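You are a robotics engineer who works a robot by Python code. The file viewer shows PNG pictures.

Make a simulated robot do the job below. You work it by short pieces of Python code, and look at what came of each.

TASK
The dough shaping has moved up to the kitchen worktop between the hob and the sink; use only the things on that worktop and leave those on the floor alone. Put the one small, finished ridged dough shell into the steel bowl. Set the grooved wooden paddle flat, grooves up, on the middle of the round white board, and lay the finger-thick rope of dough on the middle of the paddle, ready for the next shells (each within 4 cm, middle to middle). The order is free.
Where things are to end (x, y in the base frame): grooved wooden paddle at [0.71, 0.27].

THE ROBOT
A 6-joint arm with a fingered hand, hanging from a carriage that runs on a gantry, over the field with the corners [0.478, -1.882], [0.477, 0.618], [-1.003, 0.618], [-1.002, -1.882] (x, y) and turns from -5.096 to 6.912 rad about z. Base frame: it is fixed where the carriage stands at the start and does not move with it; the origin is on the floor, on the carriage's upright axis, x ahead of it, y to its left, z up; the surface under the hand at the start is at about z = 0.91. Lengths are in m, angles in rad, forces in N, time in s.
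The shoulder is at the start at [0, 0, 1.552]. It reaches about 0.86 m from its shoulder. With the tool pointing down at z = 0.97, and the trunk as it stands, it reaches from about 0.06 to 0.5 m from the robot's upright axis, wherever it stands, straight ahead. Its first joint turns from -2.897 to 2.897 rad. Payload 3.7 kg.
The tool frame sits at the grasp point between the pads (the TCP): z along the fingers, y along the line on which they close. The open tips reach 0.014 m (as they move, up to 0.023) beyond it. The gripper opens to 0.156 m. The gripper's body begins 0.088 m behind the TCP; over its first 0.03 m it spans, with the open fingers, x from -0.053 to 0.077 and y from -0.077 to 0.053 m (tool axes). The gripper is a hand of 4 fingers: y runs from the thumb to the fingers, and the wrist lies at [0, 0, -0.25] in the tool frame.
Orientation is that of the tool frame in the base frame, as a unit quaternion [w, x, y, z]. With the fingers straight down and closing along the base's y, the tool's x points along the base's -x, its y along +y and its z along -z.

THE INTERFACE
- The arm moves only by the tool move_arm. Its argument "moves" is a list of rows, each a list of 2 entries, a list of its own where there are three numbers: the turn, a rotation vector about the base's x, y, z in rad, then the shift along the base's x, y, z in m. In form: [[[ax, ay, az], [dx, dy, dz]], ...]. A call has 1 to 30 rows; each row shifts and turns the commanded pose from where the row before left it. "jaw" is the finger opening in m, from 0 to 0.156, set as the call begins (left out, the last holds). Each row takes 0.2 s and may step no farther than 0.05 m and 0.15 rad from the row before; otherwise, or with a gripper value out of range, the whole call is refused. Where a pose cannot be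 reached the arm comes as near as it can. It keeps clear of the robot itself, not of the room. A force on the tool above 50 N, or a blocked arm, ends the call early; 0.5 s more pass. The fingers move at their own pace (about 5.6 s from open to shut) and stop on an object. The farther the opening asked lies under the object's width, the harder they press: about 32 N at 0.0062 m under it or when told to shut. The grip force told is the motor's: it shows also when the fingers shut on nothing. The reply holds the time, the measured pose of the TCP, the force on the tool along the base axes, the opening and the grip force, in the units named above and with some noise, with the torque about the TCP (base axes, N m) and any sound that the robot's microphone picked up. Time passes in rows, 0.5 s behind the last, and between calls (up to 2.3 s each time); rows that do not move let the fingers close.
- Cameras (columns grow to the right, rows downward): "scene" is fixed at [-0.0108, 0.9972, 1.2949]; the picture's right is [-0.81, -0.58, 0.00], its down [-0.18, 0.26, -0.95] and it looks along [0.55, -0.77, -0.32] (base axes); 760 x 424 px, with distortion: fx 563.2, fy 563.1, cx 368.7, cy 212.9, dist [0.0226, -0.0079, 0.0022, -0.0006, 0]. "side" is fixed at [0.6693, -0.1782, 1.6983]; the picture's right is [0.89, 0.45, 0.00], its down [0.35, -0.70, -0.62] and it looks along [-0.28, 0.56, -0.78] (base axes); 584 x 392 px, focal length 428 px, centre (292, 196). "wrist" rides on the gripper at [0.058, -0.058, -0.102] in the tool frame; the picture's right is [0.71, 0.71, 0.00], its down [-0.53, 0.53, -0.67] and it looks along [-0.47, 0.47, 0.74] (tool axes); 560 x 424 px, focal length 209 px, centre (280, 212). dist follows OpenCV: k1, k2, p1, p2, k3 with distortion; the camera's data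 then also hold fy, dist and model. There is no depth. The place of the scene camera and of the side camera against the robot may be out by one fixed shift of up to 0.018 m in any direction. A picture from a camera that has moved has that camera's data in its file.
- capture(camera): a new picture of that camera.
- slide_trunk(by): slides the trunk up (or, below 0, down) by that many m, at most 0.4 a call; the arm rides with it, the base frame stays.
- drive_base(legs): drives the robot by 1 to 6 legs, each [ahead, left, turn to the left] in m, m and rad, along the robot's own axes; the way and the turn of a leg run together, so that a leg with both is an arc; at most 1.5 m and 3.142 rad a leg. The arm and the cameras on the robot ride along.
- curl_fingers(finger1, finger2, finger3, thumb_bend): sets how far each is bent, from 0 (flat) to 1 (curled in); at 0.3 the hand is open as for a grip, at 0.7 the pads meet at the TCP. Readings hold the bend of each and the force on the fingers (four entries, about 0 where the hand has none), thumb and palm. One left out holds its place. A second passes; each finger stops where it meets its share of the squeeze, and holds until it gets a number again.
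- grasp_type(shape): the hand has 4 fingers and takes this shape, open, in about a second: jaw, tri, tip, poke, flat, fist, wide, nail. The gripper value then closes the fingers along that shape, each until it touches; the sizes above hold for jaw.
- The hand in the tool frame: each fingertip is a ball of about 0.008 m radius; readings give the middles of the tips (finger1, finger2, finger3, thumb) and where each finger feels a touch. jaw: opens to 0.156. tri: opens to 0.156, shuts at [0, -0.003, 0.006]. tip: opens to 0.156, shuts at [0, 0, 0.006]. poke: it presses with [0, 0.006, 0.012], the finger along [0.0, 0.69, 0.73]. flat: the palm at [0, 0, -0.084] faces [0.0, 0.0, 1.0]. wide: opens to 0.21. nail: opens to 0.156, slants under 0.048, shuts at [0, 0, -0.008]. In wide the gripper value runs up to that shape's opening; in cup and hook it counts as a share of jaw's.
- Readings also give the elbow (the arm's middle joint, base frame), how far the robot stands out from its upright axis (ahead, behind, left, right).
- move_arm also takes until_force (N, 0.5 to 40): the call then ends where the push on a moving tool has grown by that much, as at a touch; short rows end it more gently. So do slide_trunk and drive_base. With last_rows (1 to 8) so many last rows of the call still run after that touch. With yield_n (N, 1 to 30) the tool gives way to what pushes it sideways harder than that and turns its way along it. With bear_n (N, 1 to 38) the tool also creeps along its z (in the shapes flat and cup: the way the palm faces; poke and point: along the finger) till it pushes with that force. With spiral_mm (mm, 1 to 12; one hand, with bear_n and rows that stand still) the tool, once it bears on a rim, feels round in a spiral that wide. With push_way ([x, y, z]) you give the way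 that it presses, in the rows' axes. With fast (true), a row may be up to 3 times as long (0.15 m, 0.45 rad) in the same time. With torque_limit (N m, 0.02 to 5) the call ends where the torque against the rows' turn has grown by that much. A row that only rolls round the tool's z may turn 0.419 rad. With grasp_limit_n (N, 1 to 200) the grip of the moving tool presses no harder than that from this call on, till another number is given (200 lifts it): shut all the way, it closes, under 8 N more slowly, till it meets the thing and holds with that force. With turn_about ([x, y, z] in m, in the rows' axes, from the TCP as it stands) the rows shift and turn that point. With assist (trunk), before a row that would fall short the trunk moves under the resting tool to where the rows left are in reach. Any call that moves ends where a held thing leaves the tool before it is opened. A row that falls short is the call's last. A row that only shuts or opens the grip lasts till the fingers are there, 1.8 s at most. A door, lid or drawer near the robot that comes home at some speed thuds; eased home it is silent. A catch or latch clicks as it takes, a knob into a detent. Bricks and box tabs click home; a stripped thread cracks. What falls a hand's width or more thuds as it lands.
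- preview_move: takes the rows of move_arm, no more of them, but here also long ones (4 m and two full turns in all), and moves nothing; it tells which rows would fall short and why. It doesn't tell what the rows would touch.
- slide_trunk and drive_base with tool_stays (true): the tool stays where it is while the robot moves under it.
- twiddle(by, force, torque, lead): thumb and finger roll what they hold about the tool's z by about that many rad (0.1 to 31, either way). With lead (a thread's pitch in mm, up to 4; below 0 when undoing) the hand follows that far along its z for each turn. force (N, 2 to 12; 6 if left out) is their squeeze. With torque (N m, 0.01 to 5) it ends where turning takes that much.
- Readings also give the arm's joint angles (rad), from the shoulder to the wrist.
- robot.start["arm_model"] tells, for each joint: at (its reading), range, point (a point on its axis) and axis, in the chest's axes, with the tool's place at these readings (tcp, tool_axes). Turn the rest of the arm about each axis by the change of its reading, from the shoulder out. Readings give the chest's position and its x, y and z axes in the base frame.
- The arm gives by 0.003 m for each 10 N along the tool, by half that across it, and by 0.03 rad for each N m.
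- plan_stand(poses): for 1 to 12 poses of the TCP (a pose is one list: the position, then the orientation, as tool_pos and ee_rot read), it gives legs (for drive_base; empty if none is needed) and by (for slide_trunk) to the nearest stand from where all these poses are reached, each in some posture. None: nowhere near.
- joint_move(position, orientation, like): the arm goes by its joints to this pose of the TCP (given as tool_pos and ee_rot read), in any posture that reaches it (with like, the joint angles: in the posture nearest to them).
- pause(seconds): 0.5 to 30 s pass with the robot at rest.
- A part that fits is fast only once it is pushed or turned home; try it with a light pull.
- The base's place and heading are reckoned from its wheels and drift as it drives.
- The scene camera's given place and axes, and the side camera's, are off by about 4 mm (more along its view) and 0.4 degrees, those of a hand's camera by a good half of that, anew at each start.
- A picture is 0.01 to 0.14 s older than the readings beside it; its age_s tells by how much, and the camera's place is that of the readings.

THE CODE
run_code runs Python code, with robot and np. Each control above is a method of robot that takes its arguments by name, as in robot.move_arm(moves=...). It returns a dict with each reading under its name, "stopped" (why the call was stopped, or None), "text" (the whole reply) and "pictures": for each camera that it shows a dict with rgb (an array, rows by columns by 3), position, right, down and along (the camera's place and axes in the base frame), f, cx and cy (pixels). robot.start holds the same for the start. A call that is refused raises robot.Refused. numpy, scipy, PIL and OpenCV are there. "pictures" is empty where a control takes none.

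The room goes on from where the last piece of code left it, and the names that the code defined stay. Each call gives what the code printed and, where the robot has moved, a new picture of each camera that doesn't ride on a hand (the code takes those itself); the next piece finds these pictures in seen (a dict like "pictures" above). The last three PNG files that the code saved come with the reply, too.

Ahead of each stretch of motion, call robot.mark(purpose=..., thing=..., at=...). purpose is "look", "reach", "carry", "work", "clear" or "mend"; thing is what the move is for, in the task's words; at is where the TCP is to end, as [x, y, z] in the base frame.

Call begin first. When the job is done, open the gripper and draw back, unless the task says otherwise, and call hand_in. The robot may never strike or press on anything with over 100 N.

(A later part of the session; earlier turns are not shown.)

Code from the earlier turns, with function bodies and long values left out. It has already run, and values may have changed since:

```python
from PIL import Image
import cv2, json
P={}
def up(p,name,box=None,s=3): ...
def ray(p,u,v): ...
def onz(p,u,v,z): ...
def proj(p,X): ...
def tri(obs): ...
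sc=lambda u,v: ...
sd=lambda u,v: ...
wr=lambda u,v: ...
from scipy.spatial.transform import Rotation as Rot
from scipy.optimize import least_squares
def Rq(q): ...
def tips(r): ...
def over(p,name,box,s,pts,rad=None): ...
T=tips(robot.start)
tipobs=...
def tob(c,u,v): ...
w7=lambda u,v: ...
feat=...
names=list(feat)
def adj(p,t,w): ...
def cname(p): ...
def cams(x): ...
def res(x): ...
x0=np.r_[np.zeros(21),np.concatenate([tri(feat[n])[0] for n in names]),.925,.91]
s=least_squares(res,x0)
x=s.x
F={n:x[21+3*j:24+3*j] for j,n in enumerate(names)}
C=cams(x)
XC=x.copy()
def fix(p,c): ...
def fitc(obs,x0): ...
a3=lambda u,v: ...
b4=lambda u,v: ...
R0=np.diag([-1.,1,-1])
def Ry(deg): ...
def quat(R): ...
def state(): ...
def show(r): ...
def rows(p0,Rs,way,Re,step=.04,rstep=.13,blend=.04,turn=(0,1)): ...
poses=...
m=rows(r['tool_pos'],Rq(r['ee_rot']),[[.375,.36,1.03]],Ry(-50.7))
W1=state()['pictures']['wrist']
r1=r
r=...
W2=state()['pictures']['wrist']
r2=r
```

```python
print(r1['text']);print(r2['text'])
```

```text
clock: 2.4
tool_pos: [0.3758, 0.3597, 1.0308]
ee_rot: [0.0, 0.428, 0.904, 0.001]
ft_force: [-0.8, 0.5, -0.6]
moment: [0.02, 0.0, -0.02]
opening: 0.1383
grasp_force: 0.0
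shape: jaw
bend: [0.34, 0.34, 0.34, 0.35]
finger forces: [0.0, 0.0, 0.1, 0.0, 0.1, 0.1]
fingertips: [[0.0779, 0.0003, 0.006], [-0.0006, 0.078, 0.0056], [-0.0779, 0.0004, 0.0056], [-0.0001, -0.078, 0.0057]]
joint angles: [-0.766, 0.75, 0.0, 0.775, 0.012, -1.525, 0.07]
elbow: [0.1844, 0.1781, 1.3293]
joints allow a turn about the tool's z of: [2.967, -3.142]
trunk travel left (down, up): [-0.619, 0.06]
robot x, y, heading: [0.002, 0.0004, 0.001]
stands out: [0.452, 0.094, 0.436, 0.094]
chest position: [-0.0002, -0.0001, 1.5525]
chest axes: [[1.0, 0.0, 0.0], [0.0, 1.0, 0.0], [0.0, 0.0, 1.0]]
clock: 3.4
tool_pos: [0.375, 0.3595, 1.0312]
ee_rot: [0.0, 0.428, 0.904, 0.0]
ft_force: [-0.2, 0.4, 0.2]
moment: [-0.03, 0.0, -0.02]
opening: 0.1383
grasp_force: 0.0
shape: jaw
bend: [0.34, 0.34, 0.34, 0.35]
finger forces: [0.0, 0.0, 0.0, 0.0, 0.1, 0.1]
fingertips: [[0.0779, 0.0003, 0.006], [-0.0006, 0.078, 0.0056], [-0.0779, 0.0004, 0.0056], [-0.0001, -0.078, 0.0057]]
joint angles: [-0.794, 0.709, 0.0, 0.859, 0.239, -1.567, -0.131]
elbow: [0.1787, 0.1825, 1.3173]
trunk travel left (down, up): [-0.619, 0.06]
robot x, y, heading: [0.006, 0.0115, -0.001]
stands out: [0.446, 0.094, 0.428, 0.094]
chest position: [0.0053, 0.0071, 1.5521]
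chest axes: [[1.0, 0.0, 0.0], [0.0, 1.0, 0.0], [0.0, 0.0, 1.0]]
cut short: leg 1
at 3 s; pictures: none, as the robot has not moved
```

```python
AM=robot.start['arm_model']
def fk(q):
    M=np.eye(4)
    for i in range(7):
        a=np.array(AM['axis'][i]);p=np.array(AM['point'][i])
        if not a.any():continue
        R=Rot.from_rotvec(a/np.linalg.norm(a)*(q[i]-AM['at'][i])).as_matrix();N=np.eye(4);N[:3,:3]=R;N[:3,3]=p-R@p;M=M@N
    return M[:3,:3]@AM['tcp']+M[:3,3],M[:3,:3]@np.array(AM['tool_axes']).T
print(fk(r2['joint angles'])[0]+r2['chest position'])
def jac(q):
    p,R=fk(q);J=[]
    for i in[0,1,3,4,5,6]:
        q2=np.array(q,float);q2[i]+=1e-5;p2,R2=fk(q2);J.append(np.r_[p2-p,Rot.from_matrix(R2@R.T).as_rotvec()]/1e-5)
    return np.array(J).T
for q in(robot.start['joint angles'],r1['joint angles'],r2['joint angles']):print(np.linalg.svd(jac(q))[1])
Z=[0,0,0]
tests={'in':[[Z,[-.025,-.025,0]]]*9,
'down,in':[[Z,[0,0,-.03]]]+[[Z,[-.025,-.025,0]]]*9,
'down,in slow':[[Z,[0,0,-.03]]]+[[Z,[-.006,-.006,0]]]*29,
'down,in skew':[[Z,[0,0,-.03]]]+[[Z,[-.035,0,0]]]*9,
'down in up':[[Z,[-.02,-.02,-.027]]]*4+[[Z,[0,0,.015]]]*7+[[Z,[0.0,-.03,0]]]*8}
for k,m in tests.items(): print(k,':',robot.preview_move(moves=m)['text'])
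```

```text
[0.3763 0.3595 1.0313]
[1.8523 1.7192 0.4859 0.3571 0.259  0.1196]
[1.9002 1.7684 0.388  0.3859 0.0643 0.0347]
[1.886  1.7663 0.4285 0.3723 0.1226 0.0084]
in : every row is in reach
fingertips at the last pose, as now bent (base frame): [[0.101, 0.195, 1.025], [0.21, 0.184, 1.025], [0.2, 0.074, 1.025], [0.09, 0.085, 1.025]]
down,in : every row is in reach
fingertips at the last pose, as now bent (base frame): [[0.101, 0.195, 0.995], [0.21, 0.184, 0.995], [0.2, 0.074, 0.995], [0.09, 0.085, 0.995]]
down,in slow : every row is in reach
fingertips at the last pose, as now bent (base frame): [[0.152, 0.246, 0.995], [0.261, 0.235, 0.995], [0.251, 0.125, 0.995], [0.141, 0.136, 0.995]]
down,in skew : every row is in reach
fingertips at the last pose, as now bent (base frame): [[0.011, 0.42, 0.995], [0.12, 0.409, 0.995], [0.11, 0.299, 0.995], [0.0, 0.31, 0.995]]
down in up : every row is in reach
fingertips at the last pose, as now bent (base frame): [[0.246, 0.1, 1.022], [0.355, 0.089, 1.022], [0.345, -0.021, 1.022], [0.235, -0.01, 1.022]]
at 3 s; pictures: scene, side
```

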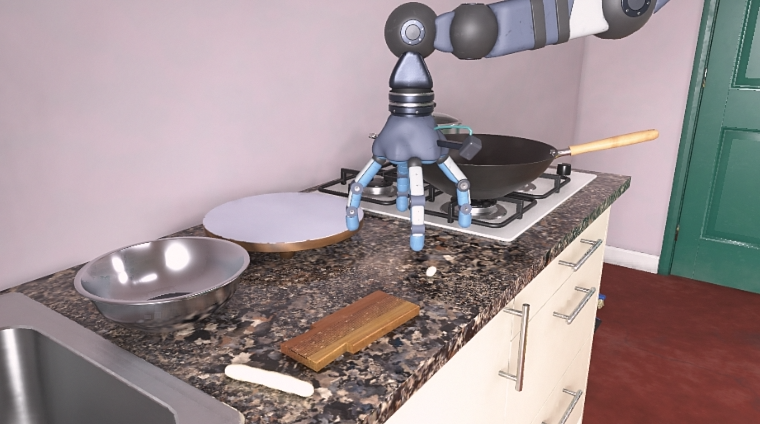

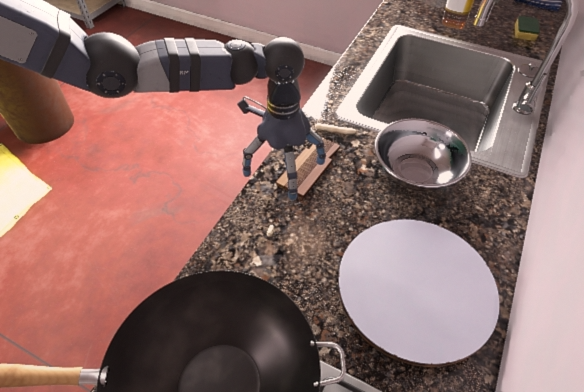

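```python
def ortho(p,x0,x1,y0,y1,z,res=.0005):
    xs=np.arange(x0,x1,res);ys=np.arange(y1,y0,-res);X,Y=np.meshgrid(xs,ys)
    q=np.stack([X,Y,np.full_like(X,z)],-1)-p['position']
    a,b,c=q@p['right'],q@p['down'],q@p['along'];a=a/c;b=b/c
    if 'dist' in p:
        k1,k2,p1,p2,k3=p['dist'];r2_=a*a+b*b;f=1+k1*r2_+k2*r2_**2
        a,b=a*f+2*p1*a*b+p2*(r2_+2*a*a),b*f+p1*(r2_+2*b*b)+2*p2*a*b
    return cv2.remap(p['rgb'],(p['cx']+p['f']*a).astype('f4'),(p['cy']+p['f']*b).astype('f4'),cv2.INTER_CUBIC)
def match(pa,pb,cx,cy,z,h=.02,sr=.012,res=.0005):
    g=lambda im:cv2.GaussianBlur(cv2.cvtColor(im,cv2.COLOR_RGB2GRAY).astype('f4'),(0,0),1.5)
    A=g(ortho(pa,cx-h,cx+h,cy-h,cy+h,z));B=g(ortho(pb,cx-h-sr,cx+h+sr,cy-h-sr,cy+h+sr,z))
    M=cv2.matchTemplate(B,A,cv2.TM_CCOEFF_NORMED);_,mx,_,(i,j)=cv2.minMaxLoc(M)
    if not(0<i<M.shape[1]-1 and 0<j<M.shape[0]-1):return np.zeros(2),0
    sub=lambda a,b,c:.5*(a-c)/(a-2*b+c)
    return np.array([(i+sub(*M[j,i-1:i+2]))*res-sr,-((j+sub(*M[j-1:j+2,i]))*res-sr)]),mx
for c in[(.31,.3),(.31,.36),(.30,.44),(.38,.33),(.45,.25),(.45,.35),(.46,.45),(.39,.23),(.52,.42)]:
    d,mx=match(P['wrist'],W1,*c,.911)
    X,e=tri([(P['wrist'],*proj(P['wrist'],[*c,.911])),(W1,*proj(W1,[c[0]+d[0],c[1]+d[1],.911]))])
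    d2,m2=match(C['side'],W1,*c,.911)
    print(c,d,round(mx,2),X,e,'side',d2,round(m2,2))
ims=[ortho(p,.36,.41,.24,.29,.9168,.0001) for p in(P['wrist'],W1,W2)]
Image.fromarray(np.hstack(ims)).save('a.png')
Image.fromarray(np.hstack([ortho(p,.3,.47,.36,.68,.923,.0004) for p in(P['wrist'],W1)])).save('b.png')
up(W1,'c.png',(178,127,218,167),20)
```

```text
(0.31, 0.3) [0.0003 0.003 ] 0.98 [0.3103 0.3006 0.9034] [0.0006, 0.0006] side [-0.0008  0.002 ] 0.86
(0.31, 0.36) [0.0003 0.0029] 0.99 [0.3103 0.3625 0.9015] [0.0007, 0.0007] side [-0.0009  0.0022] 0.94
(0.3, 0.44) [0.0007 0.0027] 0.67 [0.3001 0.4459 0.8997] [0.001, 0.001] side [-0.      0.0017] 0.65
(0.38, 0.33) [-0.0001  0.003 ] 0.99 [0.3819 0.3315 0.9041] [0.0008, 0.0008] side [-0.0013  0.0022] 0.91
(0.45, 0.25) [-0.0005  0.0033] 0.99 [0.4528 0.2499 0.9052] [0.0008, 0.0008] side [-0.0019  0.0023] 0.97
(0.45, 0.35) [-0.0003  0.003 ] 0.98 [0.4529 0.352  0.9052] [0.001, 0.001] side [-0.0019  0.0022] 0.94
(0.46, 0.45) [-0.0005  0.003 ] 0.96 [0.4626 0.4538 0.9058] [0.0012, 0.0012] side [-0.0017  0.0024] 0.89
(0.39, 0.23) [0.0002 0.0029] 0.85 [0.3917 0.2296 0.9061] [0.0007, 0.0007] side [-0.0009  0.0022] 0.78
(0.52, 0.42) [-0.0007  0.0031] 0.96 [0.5237 0.4234 0.9057] [0.0012, 0.0012] side [-0.0023  0.0023] 0.93
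at 3 s; pictures: a.png, b.png, c.png
```

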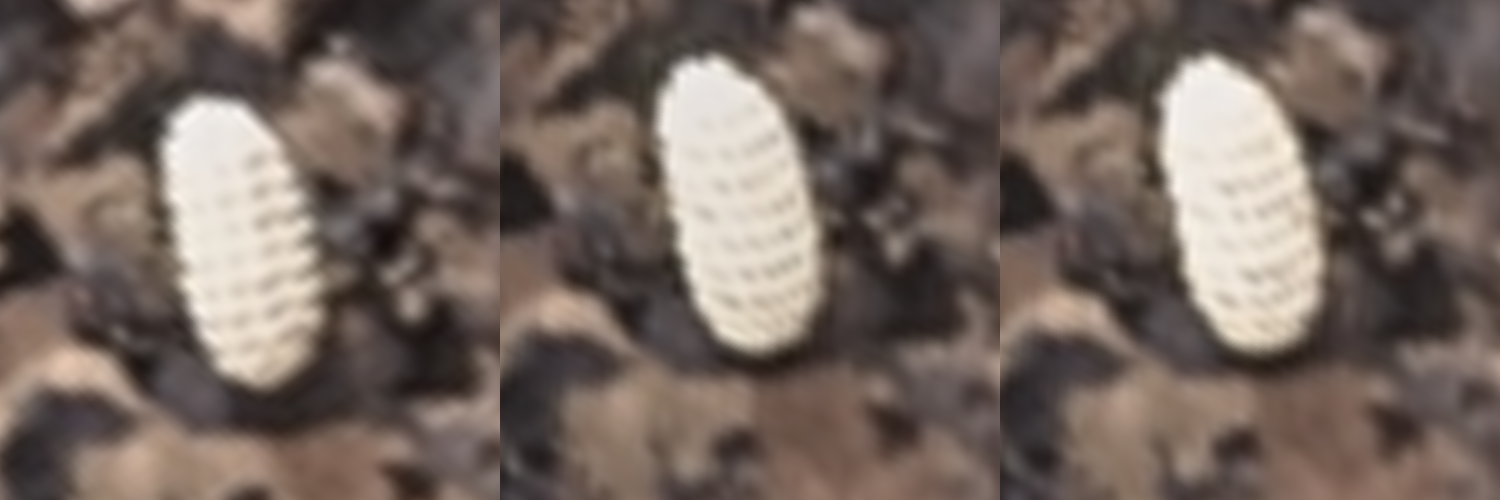

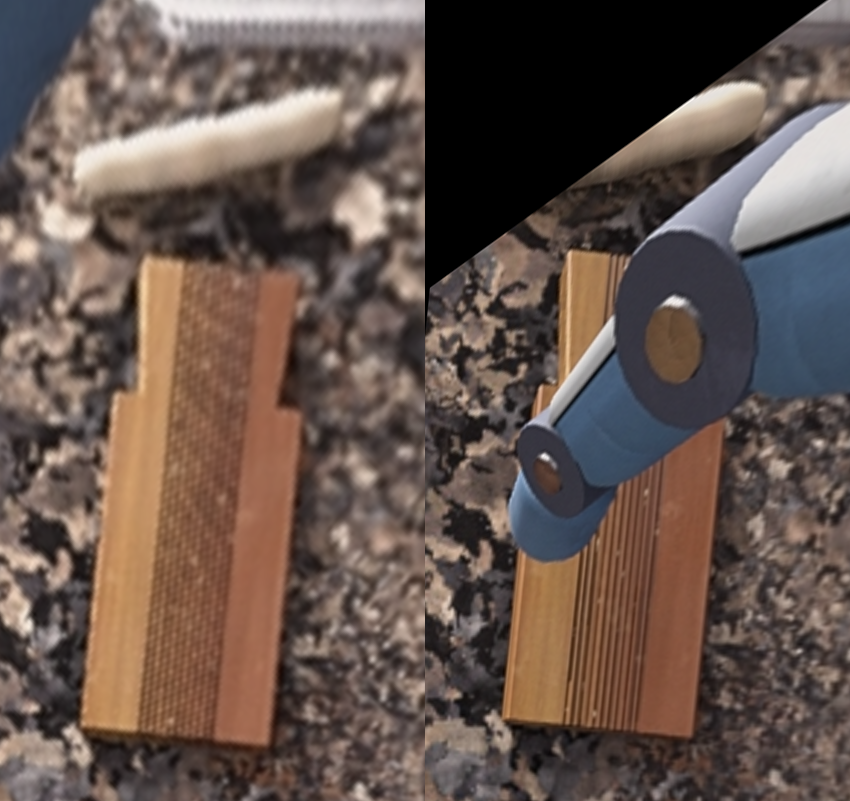

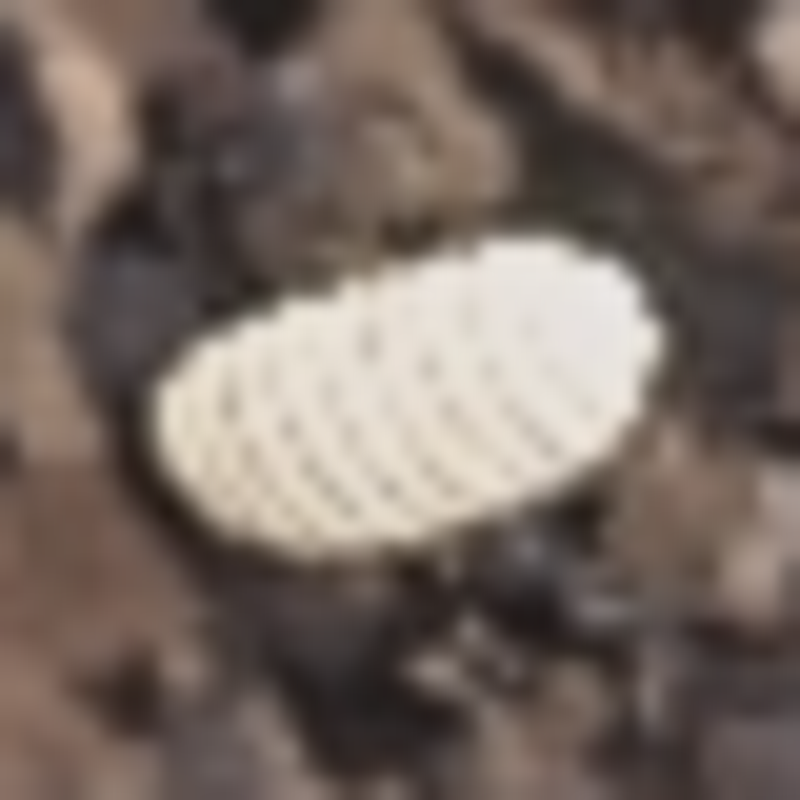

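```python
robot.mark(purpose='reach',thing='ridged dough shell',at=[.3845,.268,.924])
m=rows(r2['tool_pos'],Rq(r2['ee_rot']),[[.378,.33,.99],[.3845,.268,.958]],Ry(-35),step=.012)
print(len(m),robot.preview_move(moves=m)['text'])
r=robot.move_arm(moves=m,jaw=.04);print(r['text'])
W3=state()['pictures']['wrist'];r3=r
up(W3,'a.png',None,2)
Image.fromarray(np.hstack([ortho(p,.36,.41,.24,.29,.9168,.0001) for p in(W1,W3)])).save('b.png')
```

```text
13 every row is in reach
fingertips at the last pose, as now bent (base frame): [[0.321, 0.313, 0.952], [0.429, 0.332, 0.952], [0.448, 0.223, 0.952], [0.34, 0.204, 0.952]]
clock: 6.3
tool_pos: [0.3851, 0.267, 0.9577]
ee_rot: [-0.003, 0.301, 0.954, -0.002]
ft_force: [1.3, 0.3, -0.1]
moment: [0.01, 0.03, 0.01]
opening: 0.0382
grasp_force: 0.0
shape: jaw
bend: [0.6, 0.6, 0.6, 0.6]
finger forces: [0.0, 0.0, 0.1, 0.0, 0.1, 0.0]
fingertips: [[0.0277, -0.0004, 0.0073], [0.0002, 0.0278, 0.0075], [-0.0279, 0.0005, 0.0062], [-0.0002, -0.028, 0.0067]]
joint angles: [-0.595, 0.536, 0.0, 0.906, -0.024, -1.443, -0.34]
elbow: [0.1736, 0.1224, 1.2777]
joints allow a turn about the tool's z of: [3.316, -2.618]
trunk travel left (down, up): [-0.619, 0.06]
robot x, y, heading: [0.006, 0.0114, -0.001]
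stands out: [0.442, 0.094, 0.322, 0.094]
chest position: [0.0053, 0.007, 1.5521]
chest axes: [[1.0, 0.0, 0.0], [0.0, 1.0, 0.0], [0.0, 0.0, 1.0]]
at 6 s; pictures: scene, side, a.png, b.png
```

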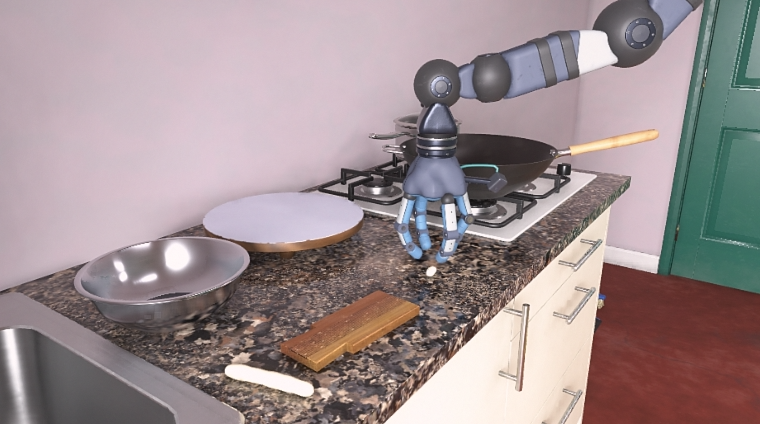

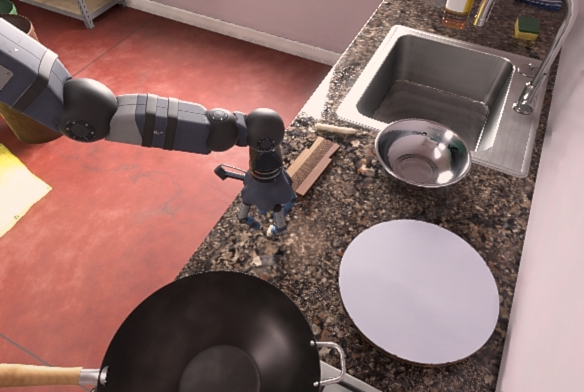

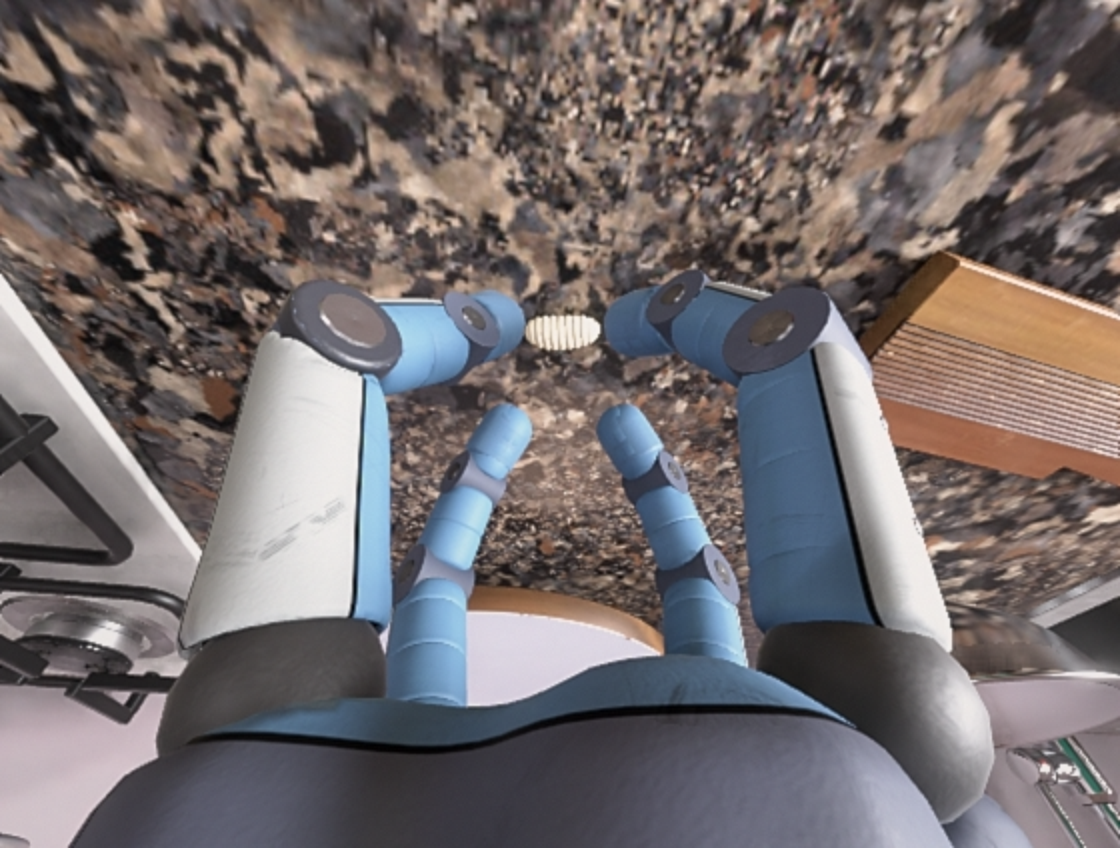

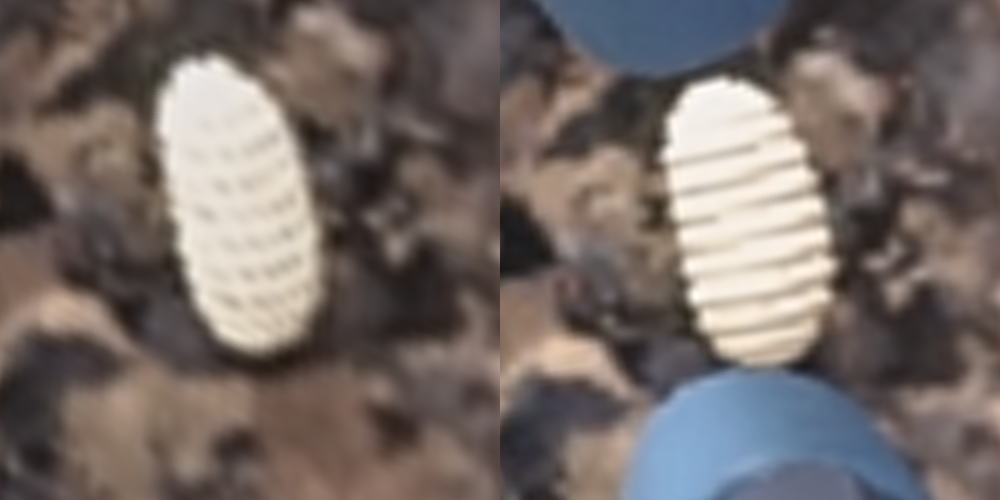

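```python
for pa in (W1,W2):
  for c in[(.31,.3),(.31,.36),(.31,.24),(.335,.33),(.46,.28),(.5,.29)]:
    d,mx=match(pa,W3,*c,.911,h=.015)
    X,e=tri([(pa,*proj(pa,[*c,.911])),(W3,*proj(W3,[c[0]+d[0],c[1]+d[1],.911]))])
    print(c,d,round(mx,2),X,e)
print('shell',tri([(W1,*proj(W1,[.36+.0240,.29-.0206,.9168])),(W3,*proj(W3,[.36+.0248,.29-.0222,.9168]))]))
print('padA',tri([(W1,628/2-.5,153/2-.5),(W3,960/2-.5,259/2-.5)]))
```

```text
(0.31, 0.3) [-0.0001 -0.0008] 0.99 [0.31   0.2996 0.9097] [0.0001, 0.0001]
(0.31, 0.36) [-0.0002 -0.0001] 0.99 [0.3099 0.36   0.9109] [0.0001, 0.0001]
(0.31, 0.24) [0. 0.] 0 [0.31   0.24   0.9111] [0.0, 0.0]
(0.335, 0.33) [ 0.0002 -0.0005] 0.99 [0.3352 0.3299 0.9103] [0.0001, 0.0001]
(0.46, 0.28) [ 0.0017 -0.0012] 0.98 [0.4616 0.2792 0.9101] [0.0008, 0.0008]
(0.5, 0.29) [ 0.002  -0.0011] 0.95 [0.5016 0.2892 0.9103] [0.0008, 0.0008]
(0.31, 0.3) [-0.0004 -0.0007] 0.98 [0.3099 0.2996 0.9099] [0.0002, 0.0002]
(0.31, 0.36) [-0.0005  0.0002] 0.99 [0.3097 0.36   0.9112] [0.0002, 0.0002]
(0.31, 0.24) [0. 0.] 0 [0.31  0.24  0.911] [0.0, 0.0]
(0.335, 0.33) [-0.     -0.0003] 0.99 [0.3351 0.3299 0.9106] [0.0, 0.0]
(0.46, 0.28) [ 0.0017 -0.0011] 0.98 [0.4615 0.2792 0.9102] [0.0008, 0.0008]
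(0.5, 0.29) [ 0.002 -0.001] 0.96 [0.5015 0.2893 0.9104] [0.0008, 0.0008]
shell (array([0.3855, 0.2681, 0.9145]), [0.0005, 0.0005])
padA (array([0.3313, 0.3932, 0.9214]), [0.0008, 0.0008])
at 6 s; pictures: none, as the robot has not moved
```

```python
r=robot.slide_trunk(by=-.0325,until_force=3);print(r['text'])
W4=state()['pictures']['wrist'];r4=r
up(W4,'a.png',(180,110,380,270),5)
```

```text
clock: 9.0
tool_pos: [0.3852, 0.2679, 0.9261]
ee_rot: [-0.002, 0.302, 0.953, -0.002]
ft_force: [0.7, -0.7, -0.7]
moment: [0.0, -0.02, -0.04]
opening: 0.0394
grasp_force: 0.1
shape: jaw
bend: [0.6, 0.6, 0.6, 0.6]
finger forces: [0.0, 0.0, 0.0, 0.1, 0.0, 0.0]
fingertips: [[0.0285, 0.0005, 0.0058], [0.0005, 0.0283, 0.0057], [-0.0287, 0.0005, 0.0058], [-0.0002, -0.028, 0.0067]]
joint angles: [-0.597, 0.536, 0.0, 0.901, -0.019, -1.44, -0.342]
elbow: [0.1738, 0.1208, 1.2465]
trunk travel left (down, up): [-0.586, 0.093]
robot x, y, heading: [0.006, 0.0114, -0.001]
stands out: [0.441, 0.094, 0.322, 0.094]
chest position: [0.0037, 0.0074, 1.5205]
chest axes: [[1.0, 0.0, 0.0], [0.0, 1.0, 0.0], [0.0, 0.0, 1.0]]
at 9 s; pictures: scene, side, a.png
```

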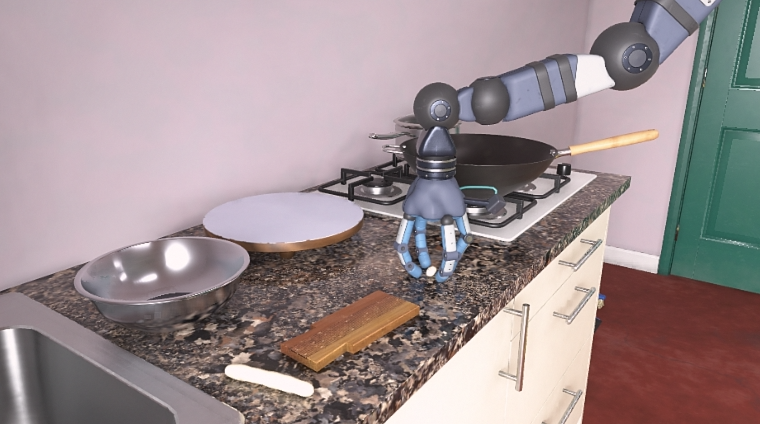

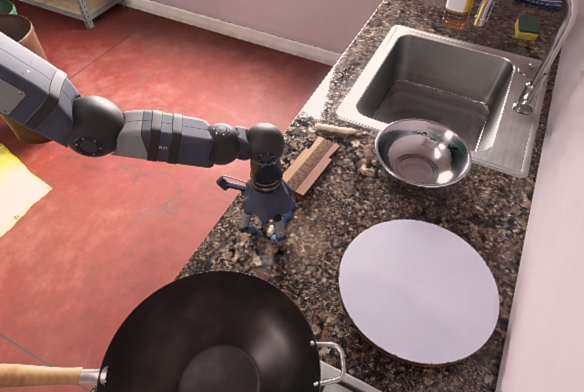

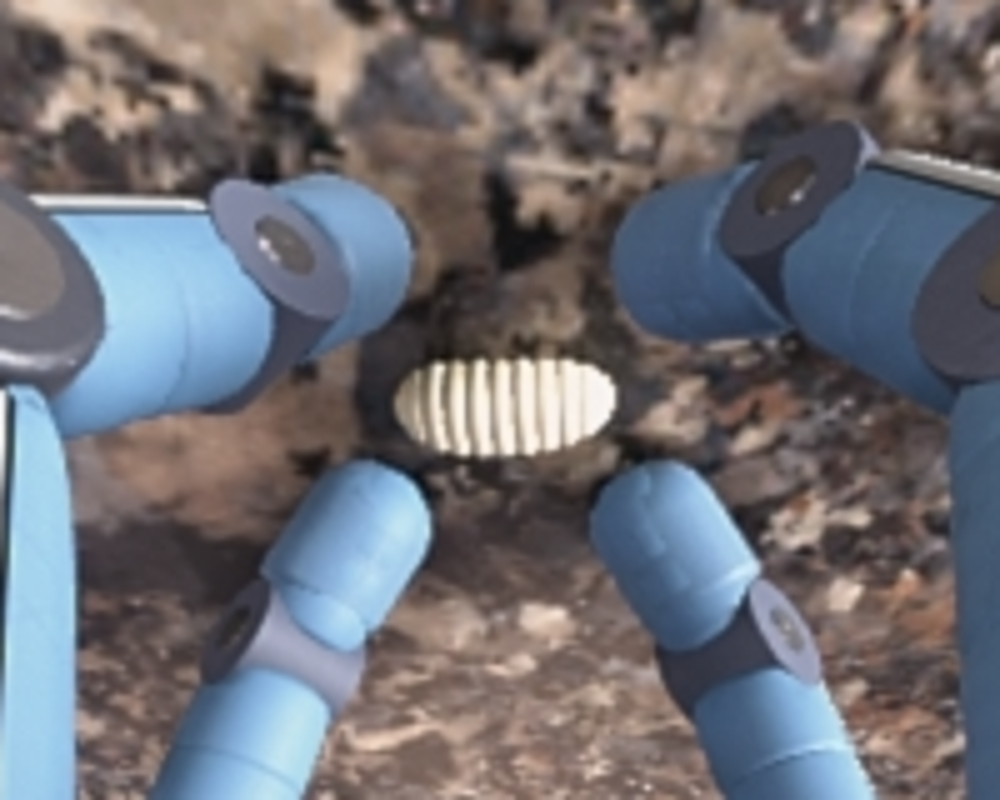

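```python
r=robot.move_arm(moves=[[Z,[0,0,-.002]]]+[[Z,Z]]*2,jaw=0,grasp_limit_n=5);print(r['text'])
W5=state()['pictures']['wrist'];r5=r
up(W5,'a.png',(180,110,380,270),5)
```

```text
clock: 10.3
tool_pos: [0.385, 0.2678, 0.9256]
ee_rot: [-0.001, 0.301, 0.953, -0.001]
ft_force: [-1.9, -3.1, 7.4]
mean force: [-1.04, -1.5, 6.0]
moment: [-0.11, 0.05, 0.02]
opening: 0.0085
grasp_force: 0.0
shape: jaw
bend: [0.66, 0.66, 0.66, 0.69]
finger forces: [0.0, 0.2, 0.1, 0.0, 6.6, 0.0]
fingertips: [[0.0153, -0.0002, 0.007], [-0.0002, 0.0145, 0.0067], [-0.0152, 0.0001, 0.0067], [-0.0008, -0.0122, 0.007]]
touch: [-, -, -, [0.0002, -0.0136, 0.0164]]
joint angles: [-0.6, 0.534, 0.0, 0.904, -0.003, -1.44, -0.358]
elbow: [0.1699, 0.1206, 1.2467]
joints allow a turn about the tool's z of: [3.316, -2.618]
trunk travel left (down, up): [-0.586, 0.093]
robot x, y, heading: [0.006, 0.0114, -0.001]
stands out: [0.434, 0.094, 0.316, 0.094]
chest position: [0.0037, 0.0073, 1.5205]
chest axes: [[1.0, 0.0, 0.0], [0.0, 1.0, -0.0001], [0.0, 0.0001, 1.0]]
at 11 s; pictures: scene, side, a.png
```

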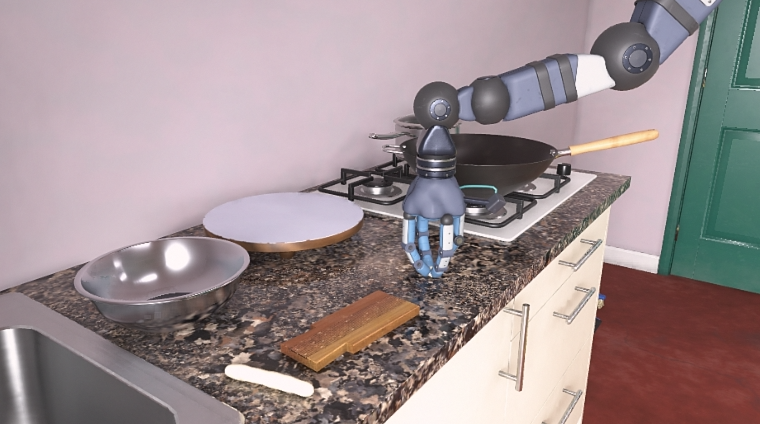

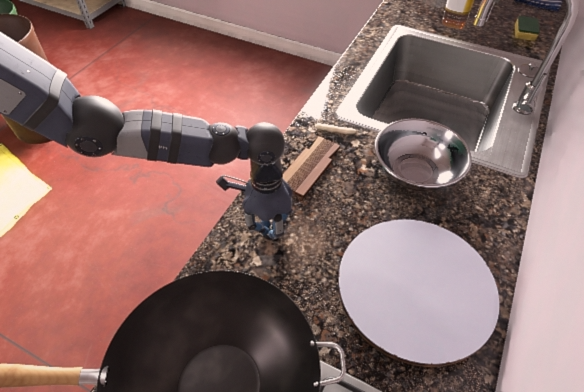

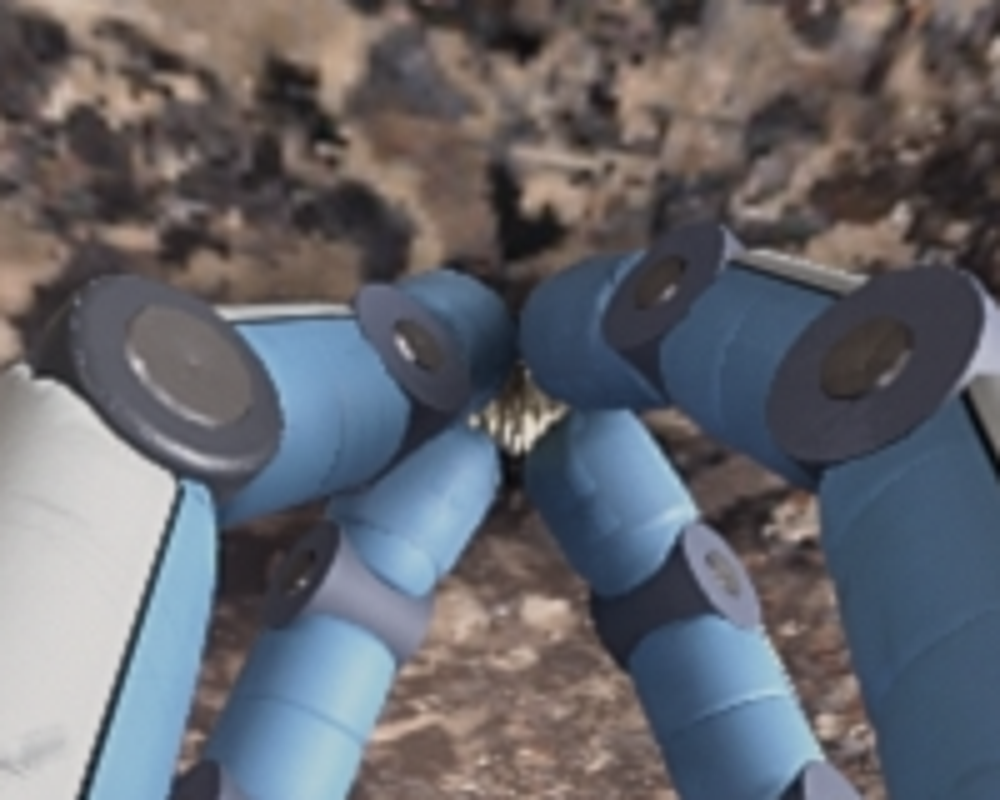

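```python
r=robot.pause(seconds=.5);print(r['text'])
W6=state()['pictures']['wrist'];r6=r
up(W6,'a.png',(240,155,320,225),12)
up(seen['scene'],'b.png',(400,240,460,295),14)
up(seen['side'],'c.png',(245,205,295,255),16)
```

```text
clock: 11.1
tool_pos: [0.3847, 0.2688, 0.9277]
ee_rot: [-0.001, 0.3, 0.954, 0.0]
ft_force: [-2.8, 0.4, 11.8]
mean force: [-3.14, -1.7, 12.47]
moment: [0.03, 0.08, 0.05]
opening: 0.0
grasp_force: 5.0
shape: jaw
bend: [0.68, 0.67, 0.67, 0.7]
finger forces: [9.0, 0.0, 0.0, 0.1, 0.0, 0.0]
fingertips: [[0.0084, -0.0009, 0.0088], [-0.0001, 0.0112, 0.0076], [-0.0116, 0.0008, 0.009], [0.0003, -0.0082, 0.0087]]
touch: [[0.008, 0.0018, 0.0171], -, -, -]
joint angles: [-0.599, 0.532, 0.0, 0.916, -0.017, -1.45, -0.346]
elbow: [0.1707, 0.1228, 1.2454]
trunk travel left (down, up): [-0.586, 0.093]
robot x, y, heading: [0.006, 0.0115, -0.001]
stands out: [0.434, 0.094, 0.317, 0.094]
chest position: [0.0036, 0.0076, 1.5205]
chest axes: [[1.0, 0.0001, 0.0], [-0.0001, 1.0, 0.0003], [0.0, -0.0003, 1.0]]
at 11 s; pictures: scene, side, a.png, b.png, c.png
```

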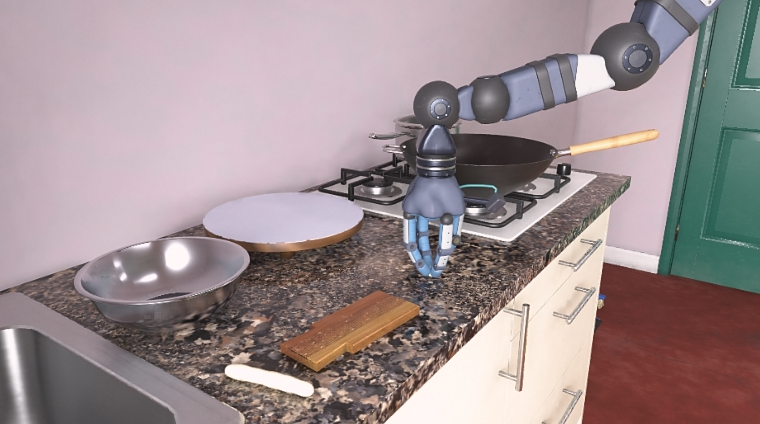

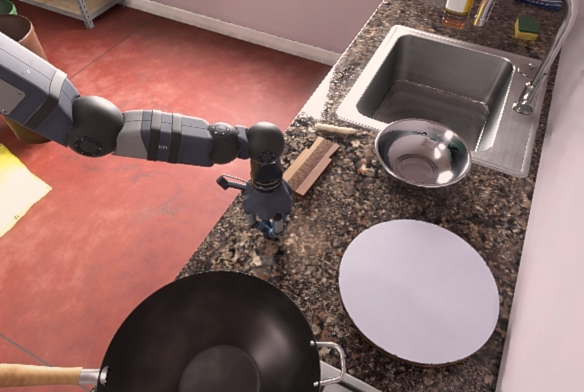

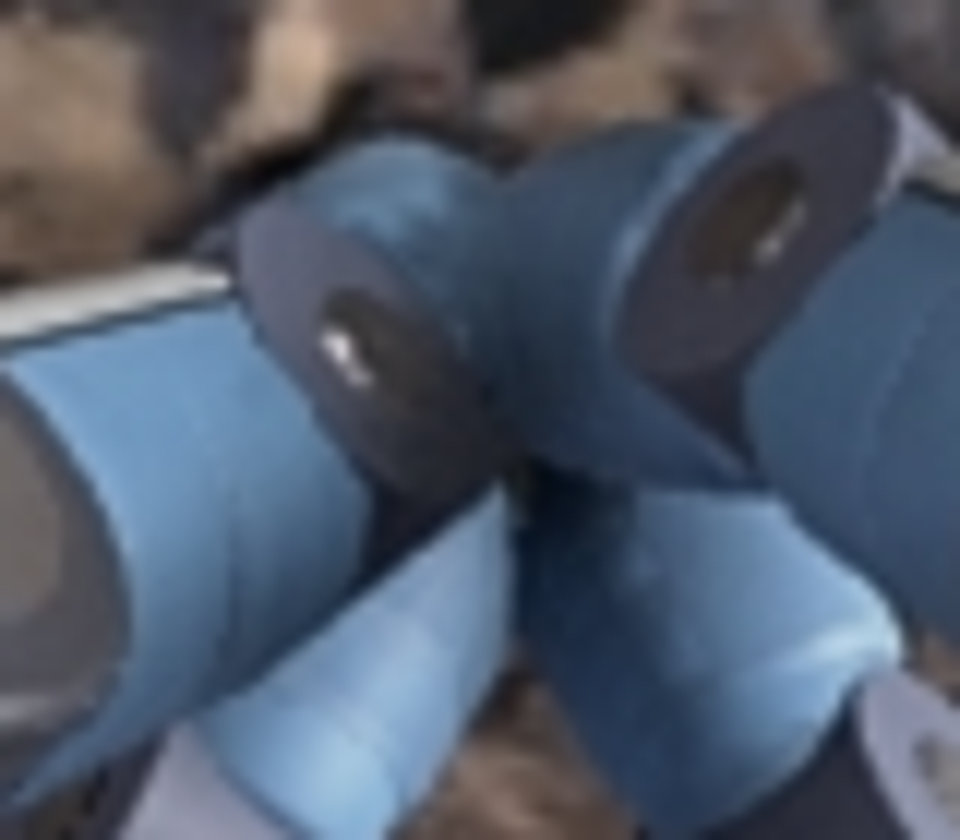

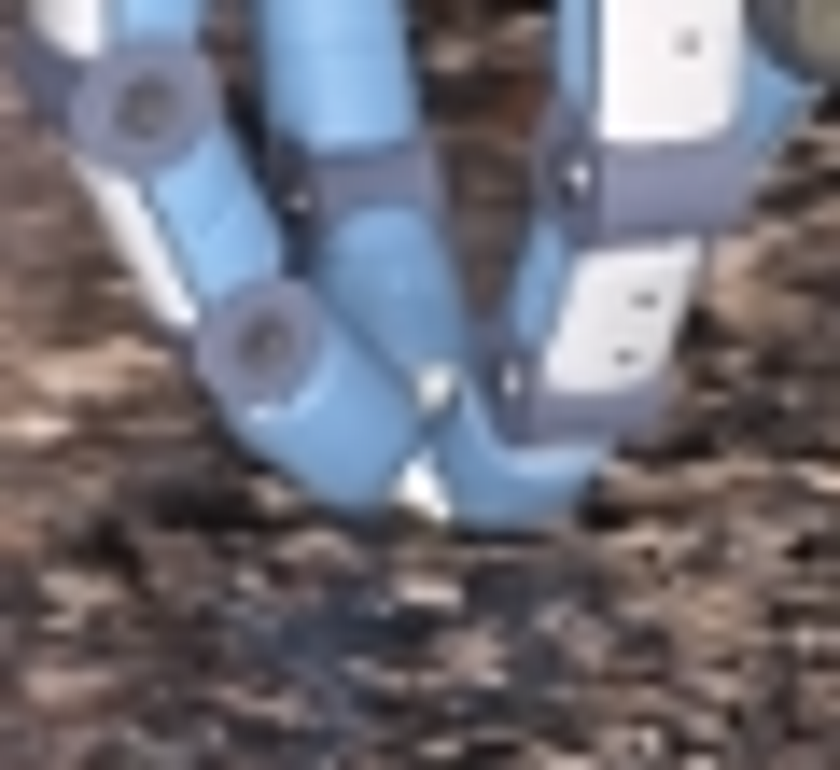

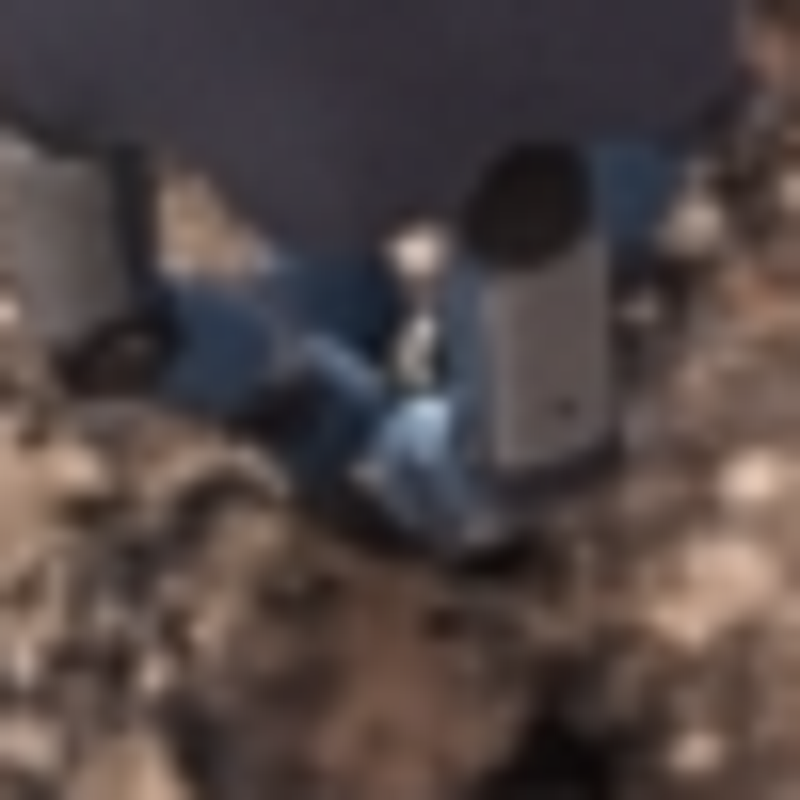

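```python
robot.mark(purpose='carry',thing='ridged dough shell',at=[.617,.585,.932])
r=robot.move_arm(moves=[[Z,[0,0,.004]],[Z,[0,0,.006]],[Z,[0,0,.006]],[Z,[0,0,.006]]]);print(r['text'])
W7=state()['pictures']['wrist'];r7=r
S=robot.capture(camera='scene')['pictures']['scene']
up(W7,'a.png',(180,110,380,270),5)
up(S,'b.png',(400,235,460,290),14)
```

```text
clock: 12.4
tool_pos: [0.3856, 0.2688, 0.9448]
ee_rot: [0.0, 0.301, 0.954, 0.001]
ft_force: [-0.1, -0.5, 0.6]
moment: [0.02, 0.02, 0.03]
opening: 0.0
grasp_force: 4.9
shape: jaw
bend: [0.68, 0.68, 0.68, 0.7]
finger forces: [0.0, 0.1, 0.0, 0.0, 0.1, 0.0]
fingertips: [[0.009, -0.0002, 0.0083], [-0.0001, 0.0112, 0.0076], [-0.0113, 0.0025, 0.0085], [-0.0002, -0.0067, 0.0088]]
joint angles: [-0.597, 0.511, 0.0, 1.019, -0.026, -1.529, -0.337]
elbow: [0.1684, 0.1153, 1.2432]
joints allow a turn about the tool's z of: [3.491, -2.793]
trunk travel left (down, up): [-0.586, 0.093]
robot x, y, heading: [0.006, 0.0114, -0.001]
stands out: [0.434, 0.094, 0.316, 0.094]
chest position: [0.0037, 0.0074, 1.5204]
chest axes: [[1.0, 0.0, 0.0], [0.0, 1.0, 0.0], [0.0, 0.0, 1.0]]
at 12 s; pictures: scene, side, a.png, b.png
```

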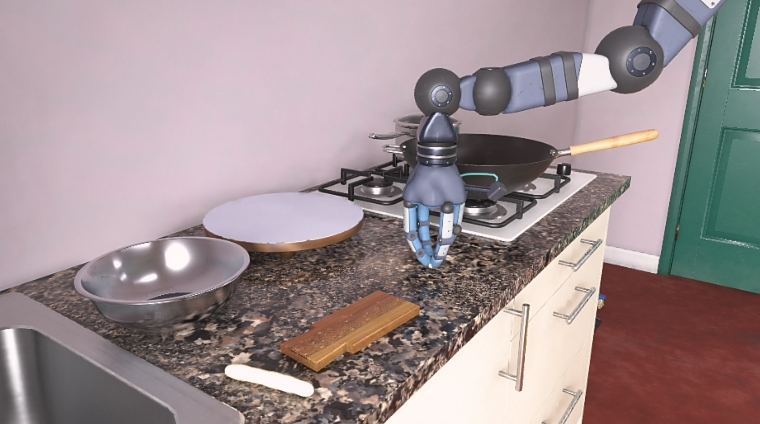

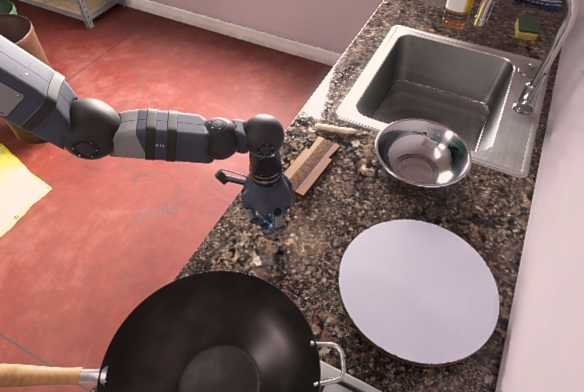

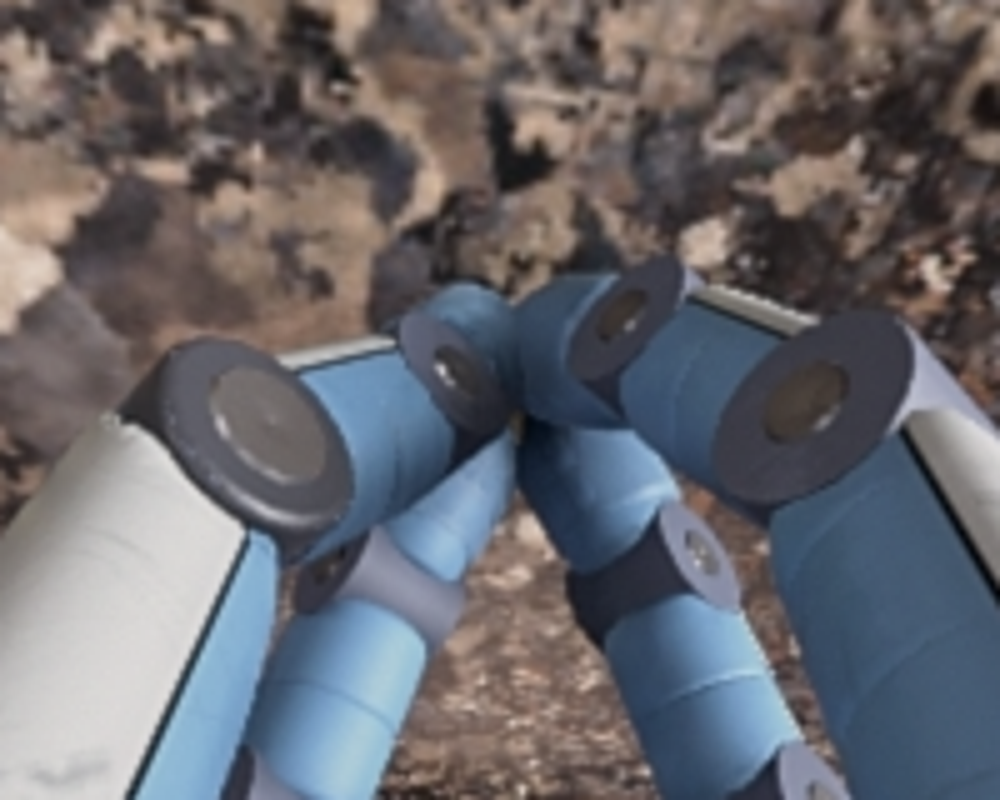

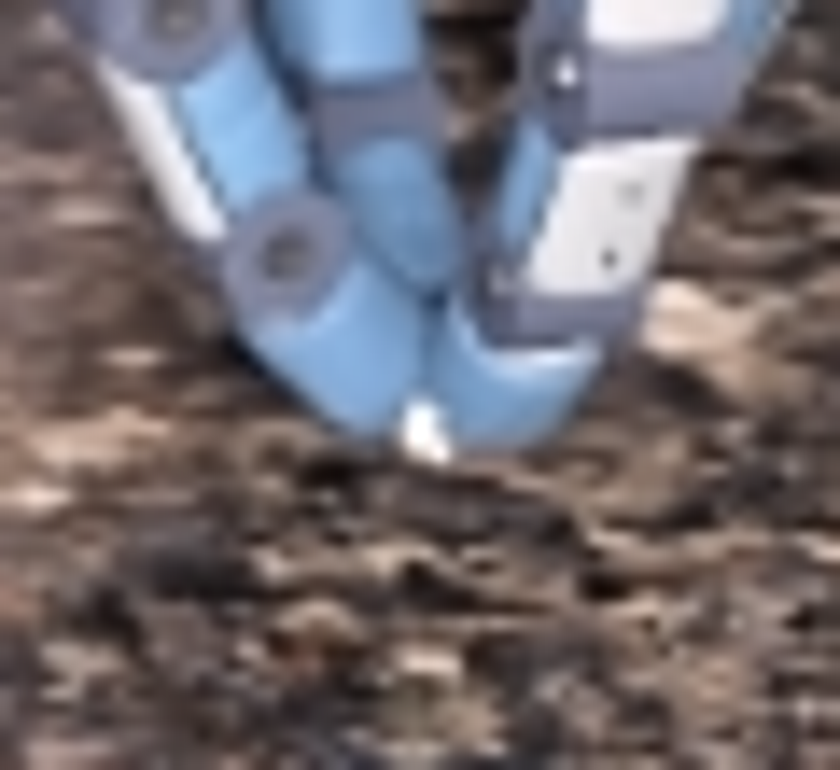

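```python
r=robot.slide_trunk(by=.078);print(r['text'])
if not r['stopped']:
    th=np.radians(5.5);ch=np.array(r['chest position'][:2]);rel=np.array(r['tool_pos'][:2])-ch
    Rz=np.array([[np.cos(th),-np.sin(th)],[np.sin(th),np.cos(th)]])
    d=np.array([.617,.585])-Rz@rel-ch
    V=np.array([[np.sin(th),-(1-np.cos(th))],[1-np.cos(th),np.sin(th)]])/th
    leg=np.linalg.solve(V,d);print(d,leg)
    r=robot.drive_base(legs=[[float(leg[0]),float(leg[1]),float(th)]]);print(r['text'])
W8=state()['pictures']['wrist'];r8=r
S=robot.capture(camera='scene')['pictures']['scene']
up(W8,'a.png',None,2)
over(fix(S,'scene'),'b.png',(60,170,270,340),5,tips(r),.008)
```

```text
clock: 13.9
tool_pos: [0.3847, 0.2684, 1.0235]
ee_rot: [0.0, 0.301, 0.954, 0.001]
ft_force: [-0.8, 0.4, 0.3]
moment: [0.03, 0.0, 0.03]
opening: 0.0
grasp_force: 4.9
shape: jaw
bend: [0.68, 0.68, 0.68, 0.7]
finger forces: [0.0, 0.0, 0.1, 0.0, 0.0, 0.0]
fingertips: [[0.009, -0.0002, 0.0083], [-0.0001, 0.0112, 0.0076], [-0.0113, 0.0025, 0.0085], [-0.0002, -0.0067, 0.0088]]
joint angles: [-0.604, 0.513, 0.0, 1.018, 0.009, -1.531, -0.365]
elbow: [0.1673, 0.12, 1.3189]
trunk travel left (down, up): [-0.664, 0.015]
robot x, y, heading: [0.006, 0.0114, -0.001]
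stands out: [0.434, 0.094, 0.317, 0.094]
chest position: [0.0049, 0.008, 1.5979]
chest axes: [[1.0, 0.0, 0.0], [0.0, 1.0, 0.0], [0.0, 0.0, 1.0]]
[0.259  0.2814] [0.2723 0.2687]
clock: 16.4
tool_pos: [0.6151, 0.5846, 1.0247]
ee_rot: [0.0, 0.253, 0.967, 0.0]
ft_force: [-0.1, -0.1, -0.5]
moment: [-0.02, 0.01, 0.01]
opening: 0.0
grasp_force: 4.6
shape: jaw
bend: [0.68, 0.68, 0.68, 0.7]
finger forces: [0.0, 0.1, 0.1, 0.1, 0.0, 0.1]
fingertips: [[0.009, -0.0002, 0.0083], [-0.0003, 0.01, 0.0085], [-0.01, 0.0017, 0.0082], [0.0005, -0.0063, 0.0093]]
joint angles: [-0.604, 0.513, 0.0, 1.019, 0.009, -1.532, -0.365]
elbow: [0.4125, 0.4119, 1.3204]
trunk travel left (down, up): [-0.665, 0.014]
robot x, y, heading: [0.2639, 0.2825, 0.098]
stands out: [0.434, 0.094, 0.317, 0.094]
chest position: [0.2628, 0.2861, 1.598]
chest axes: [[0.9951, 0.0988, 0.0], [-0.0988, 0.9951, 0.0], [0.0, 0.0, 1.0]]
at 17 s; pictures: scene, side, a.png, b.png
```

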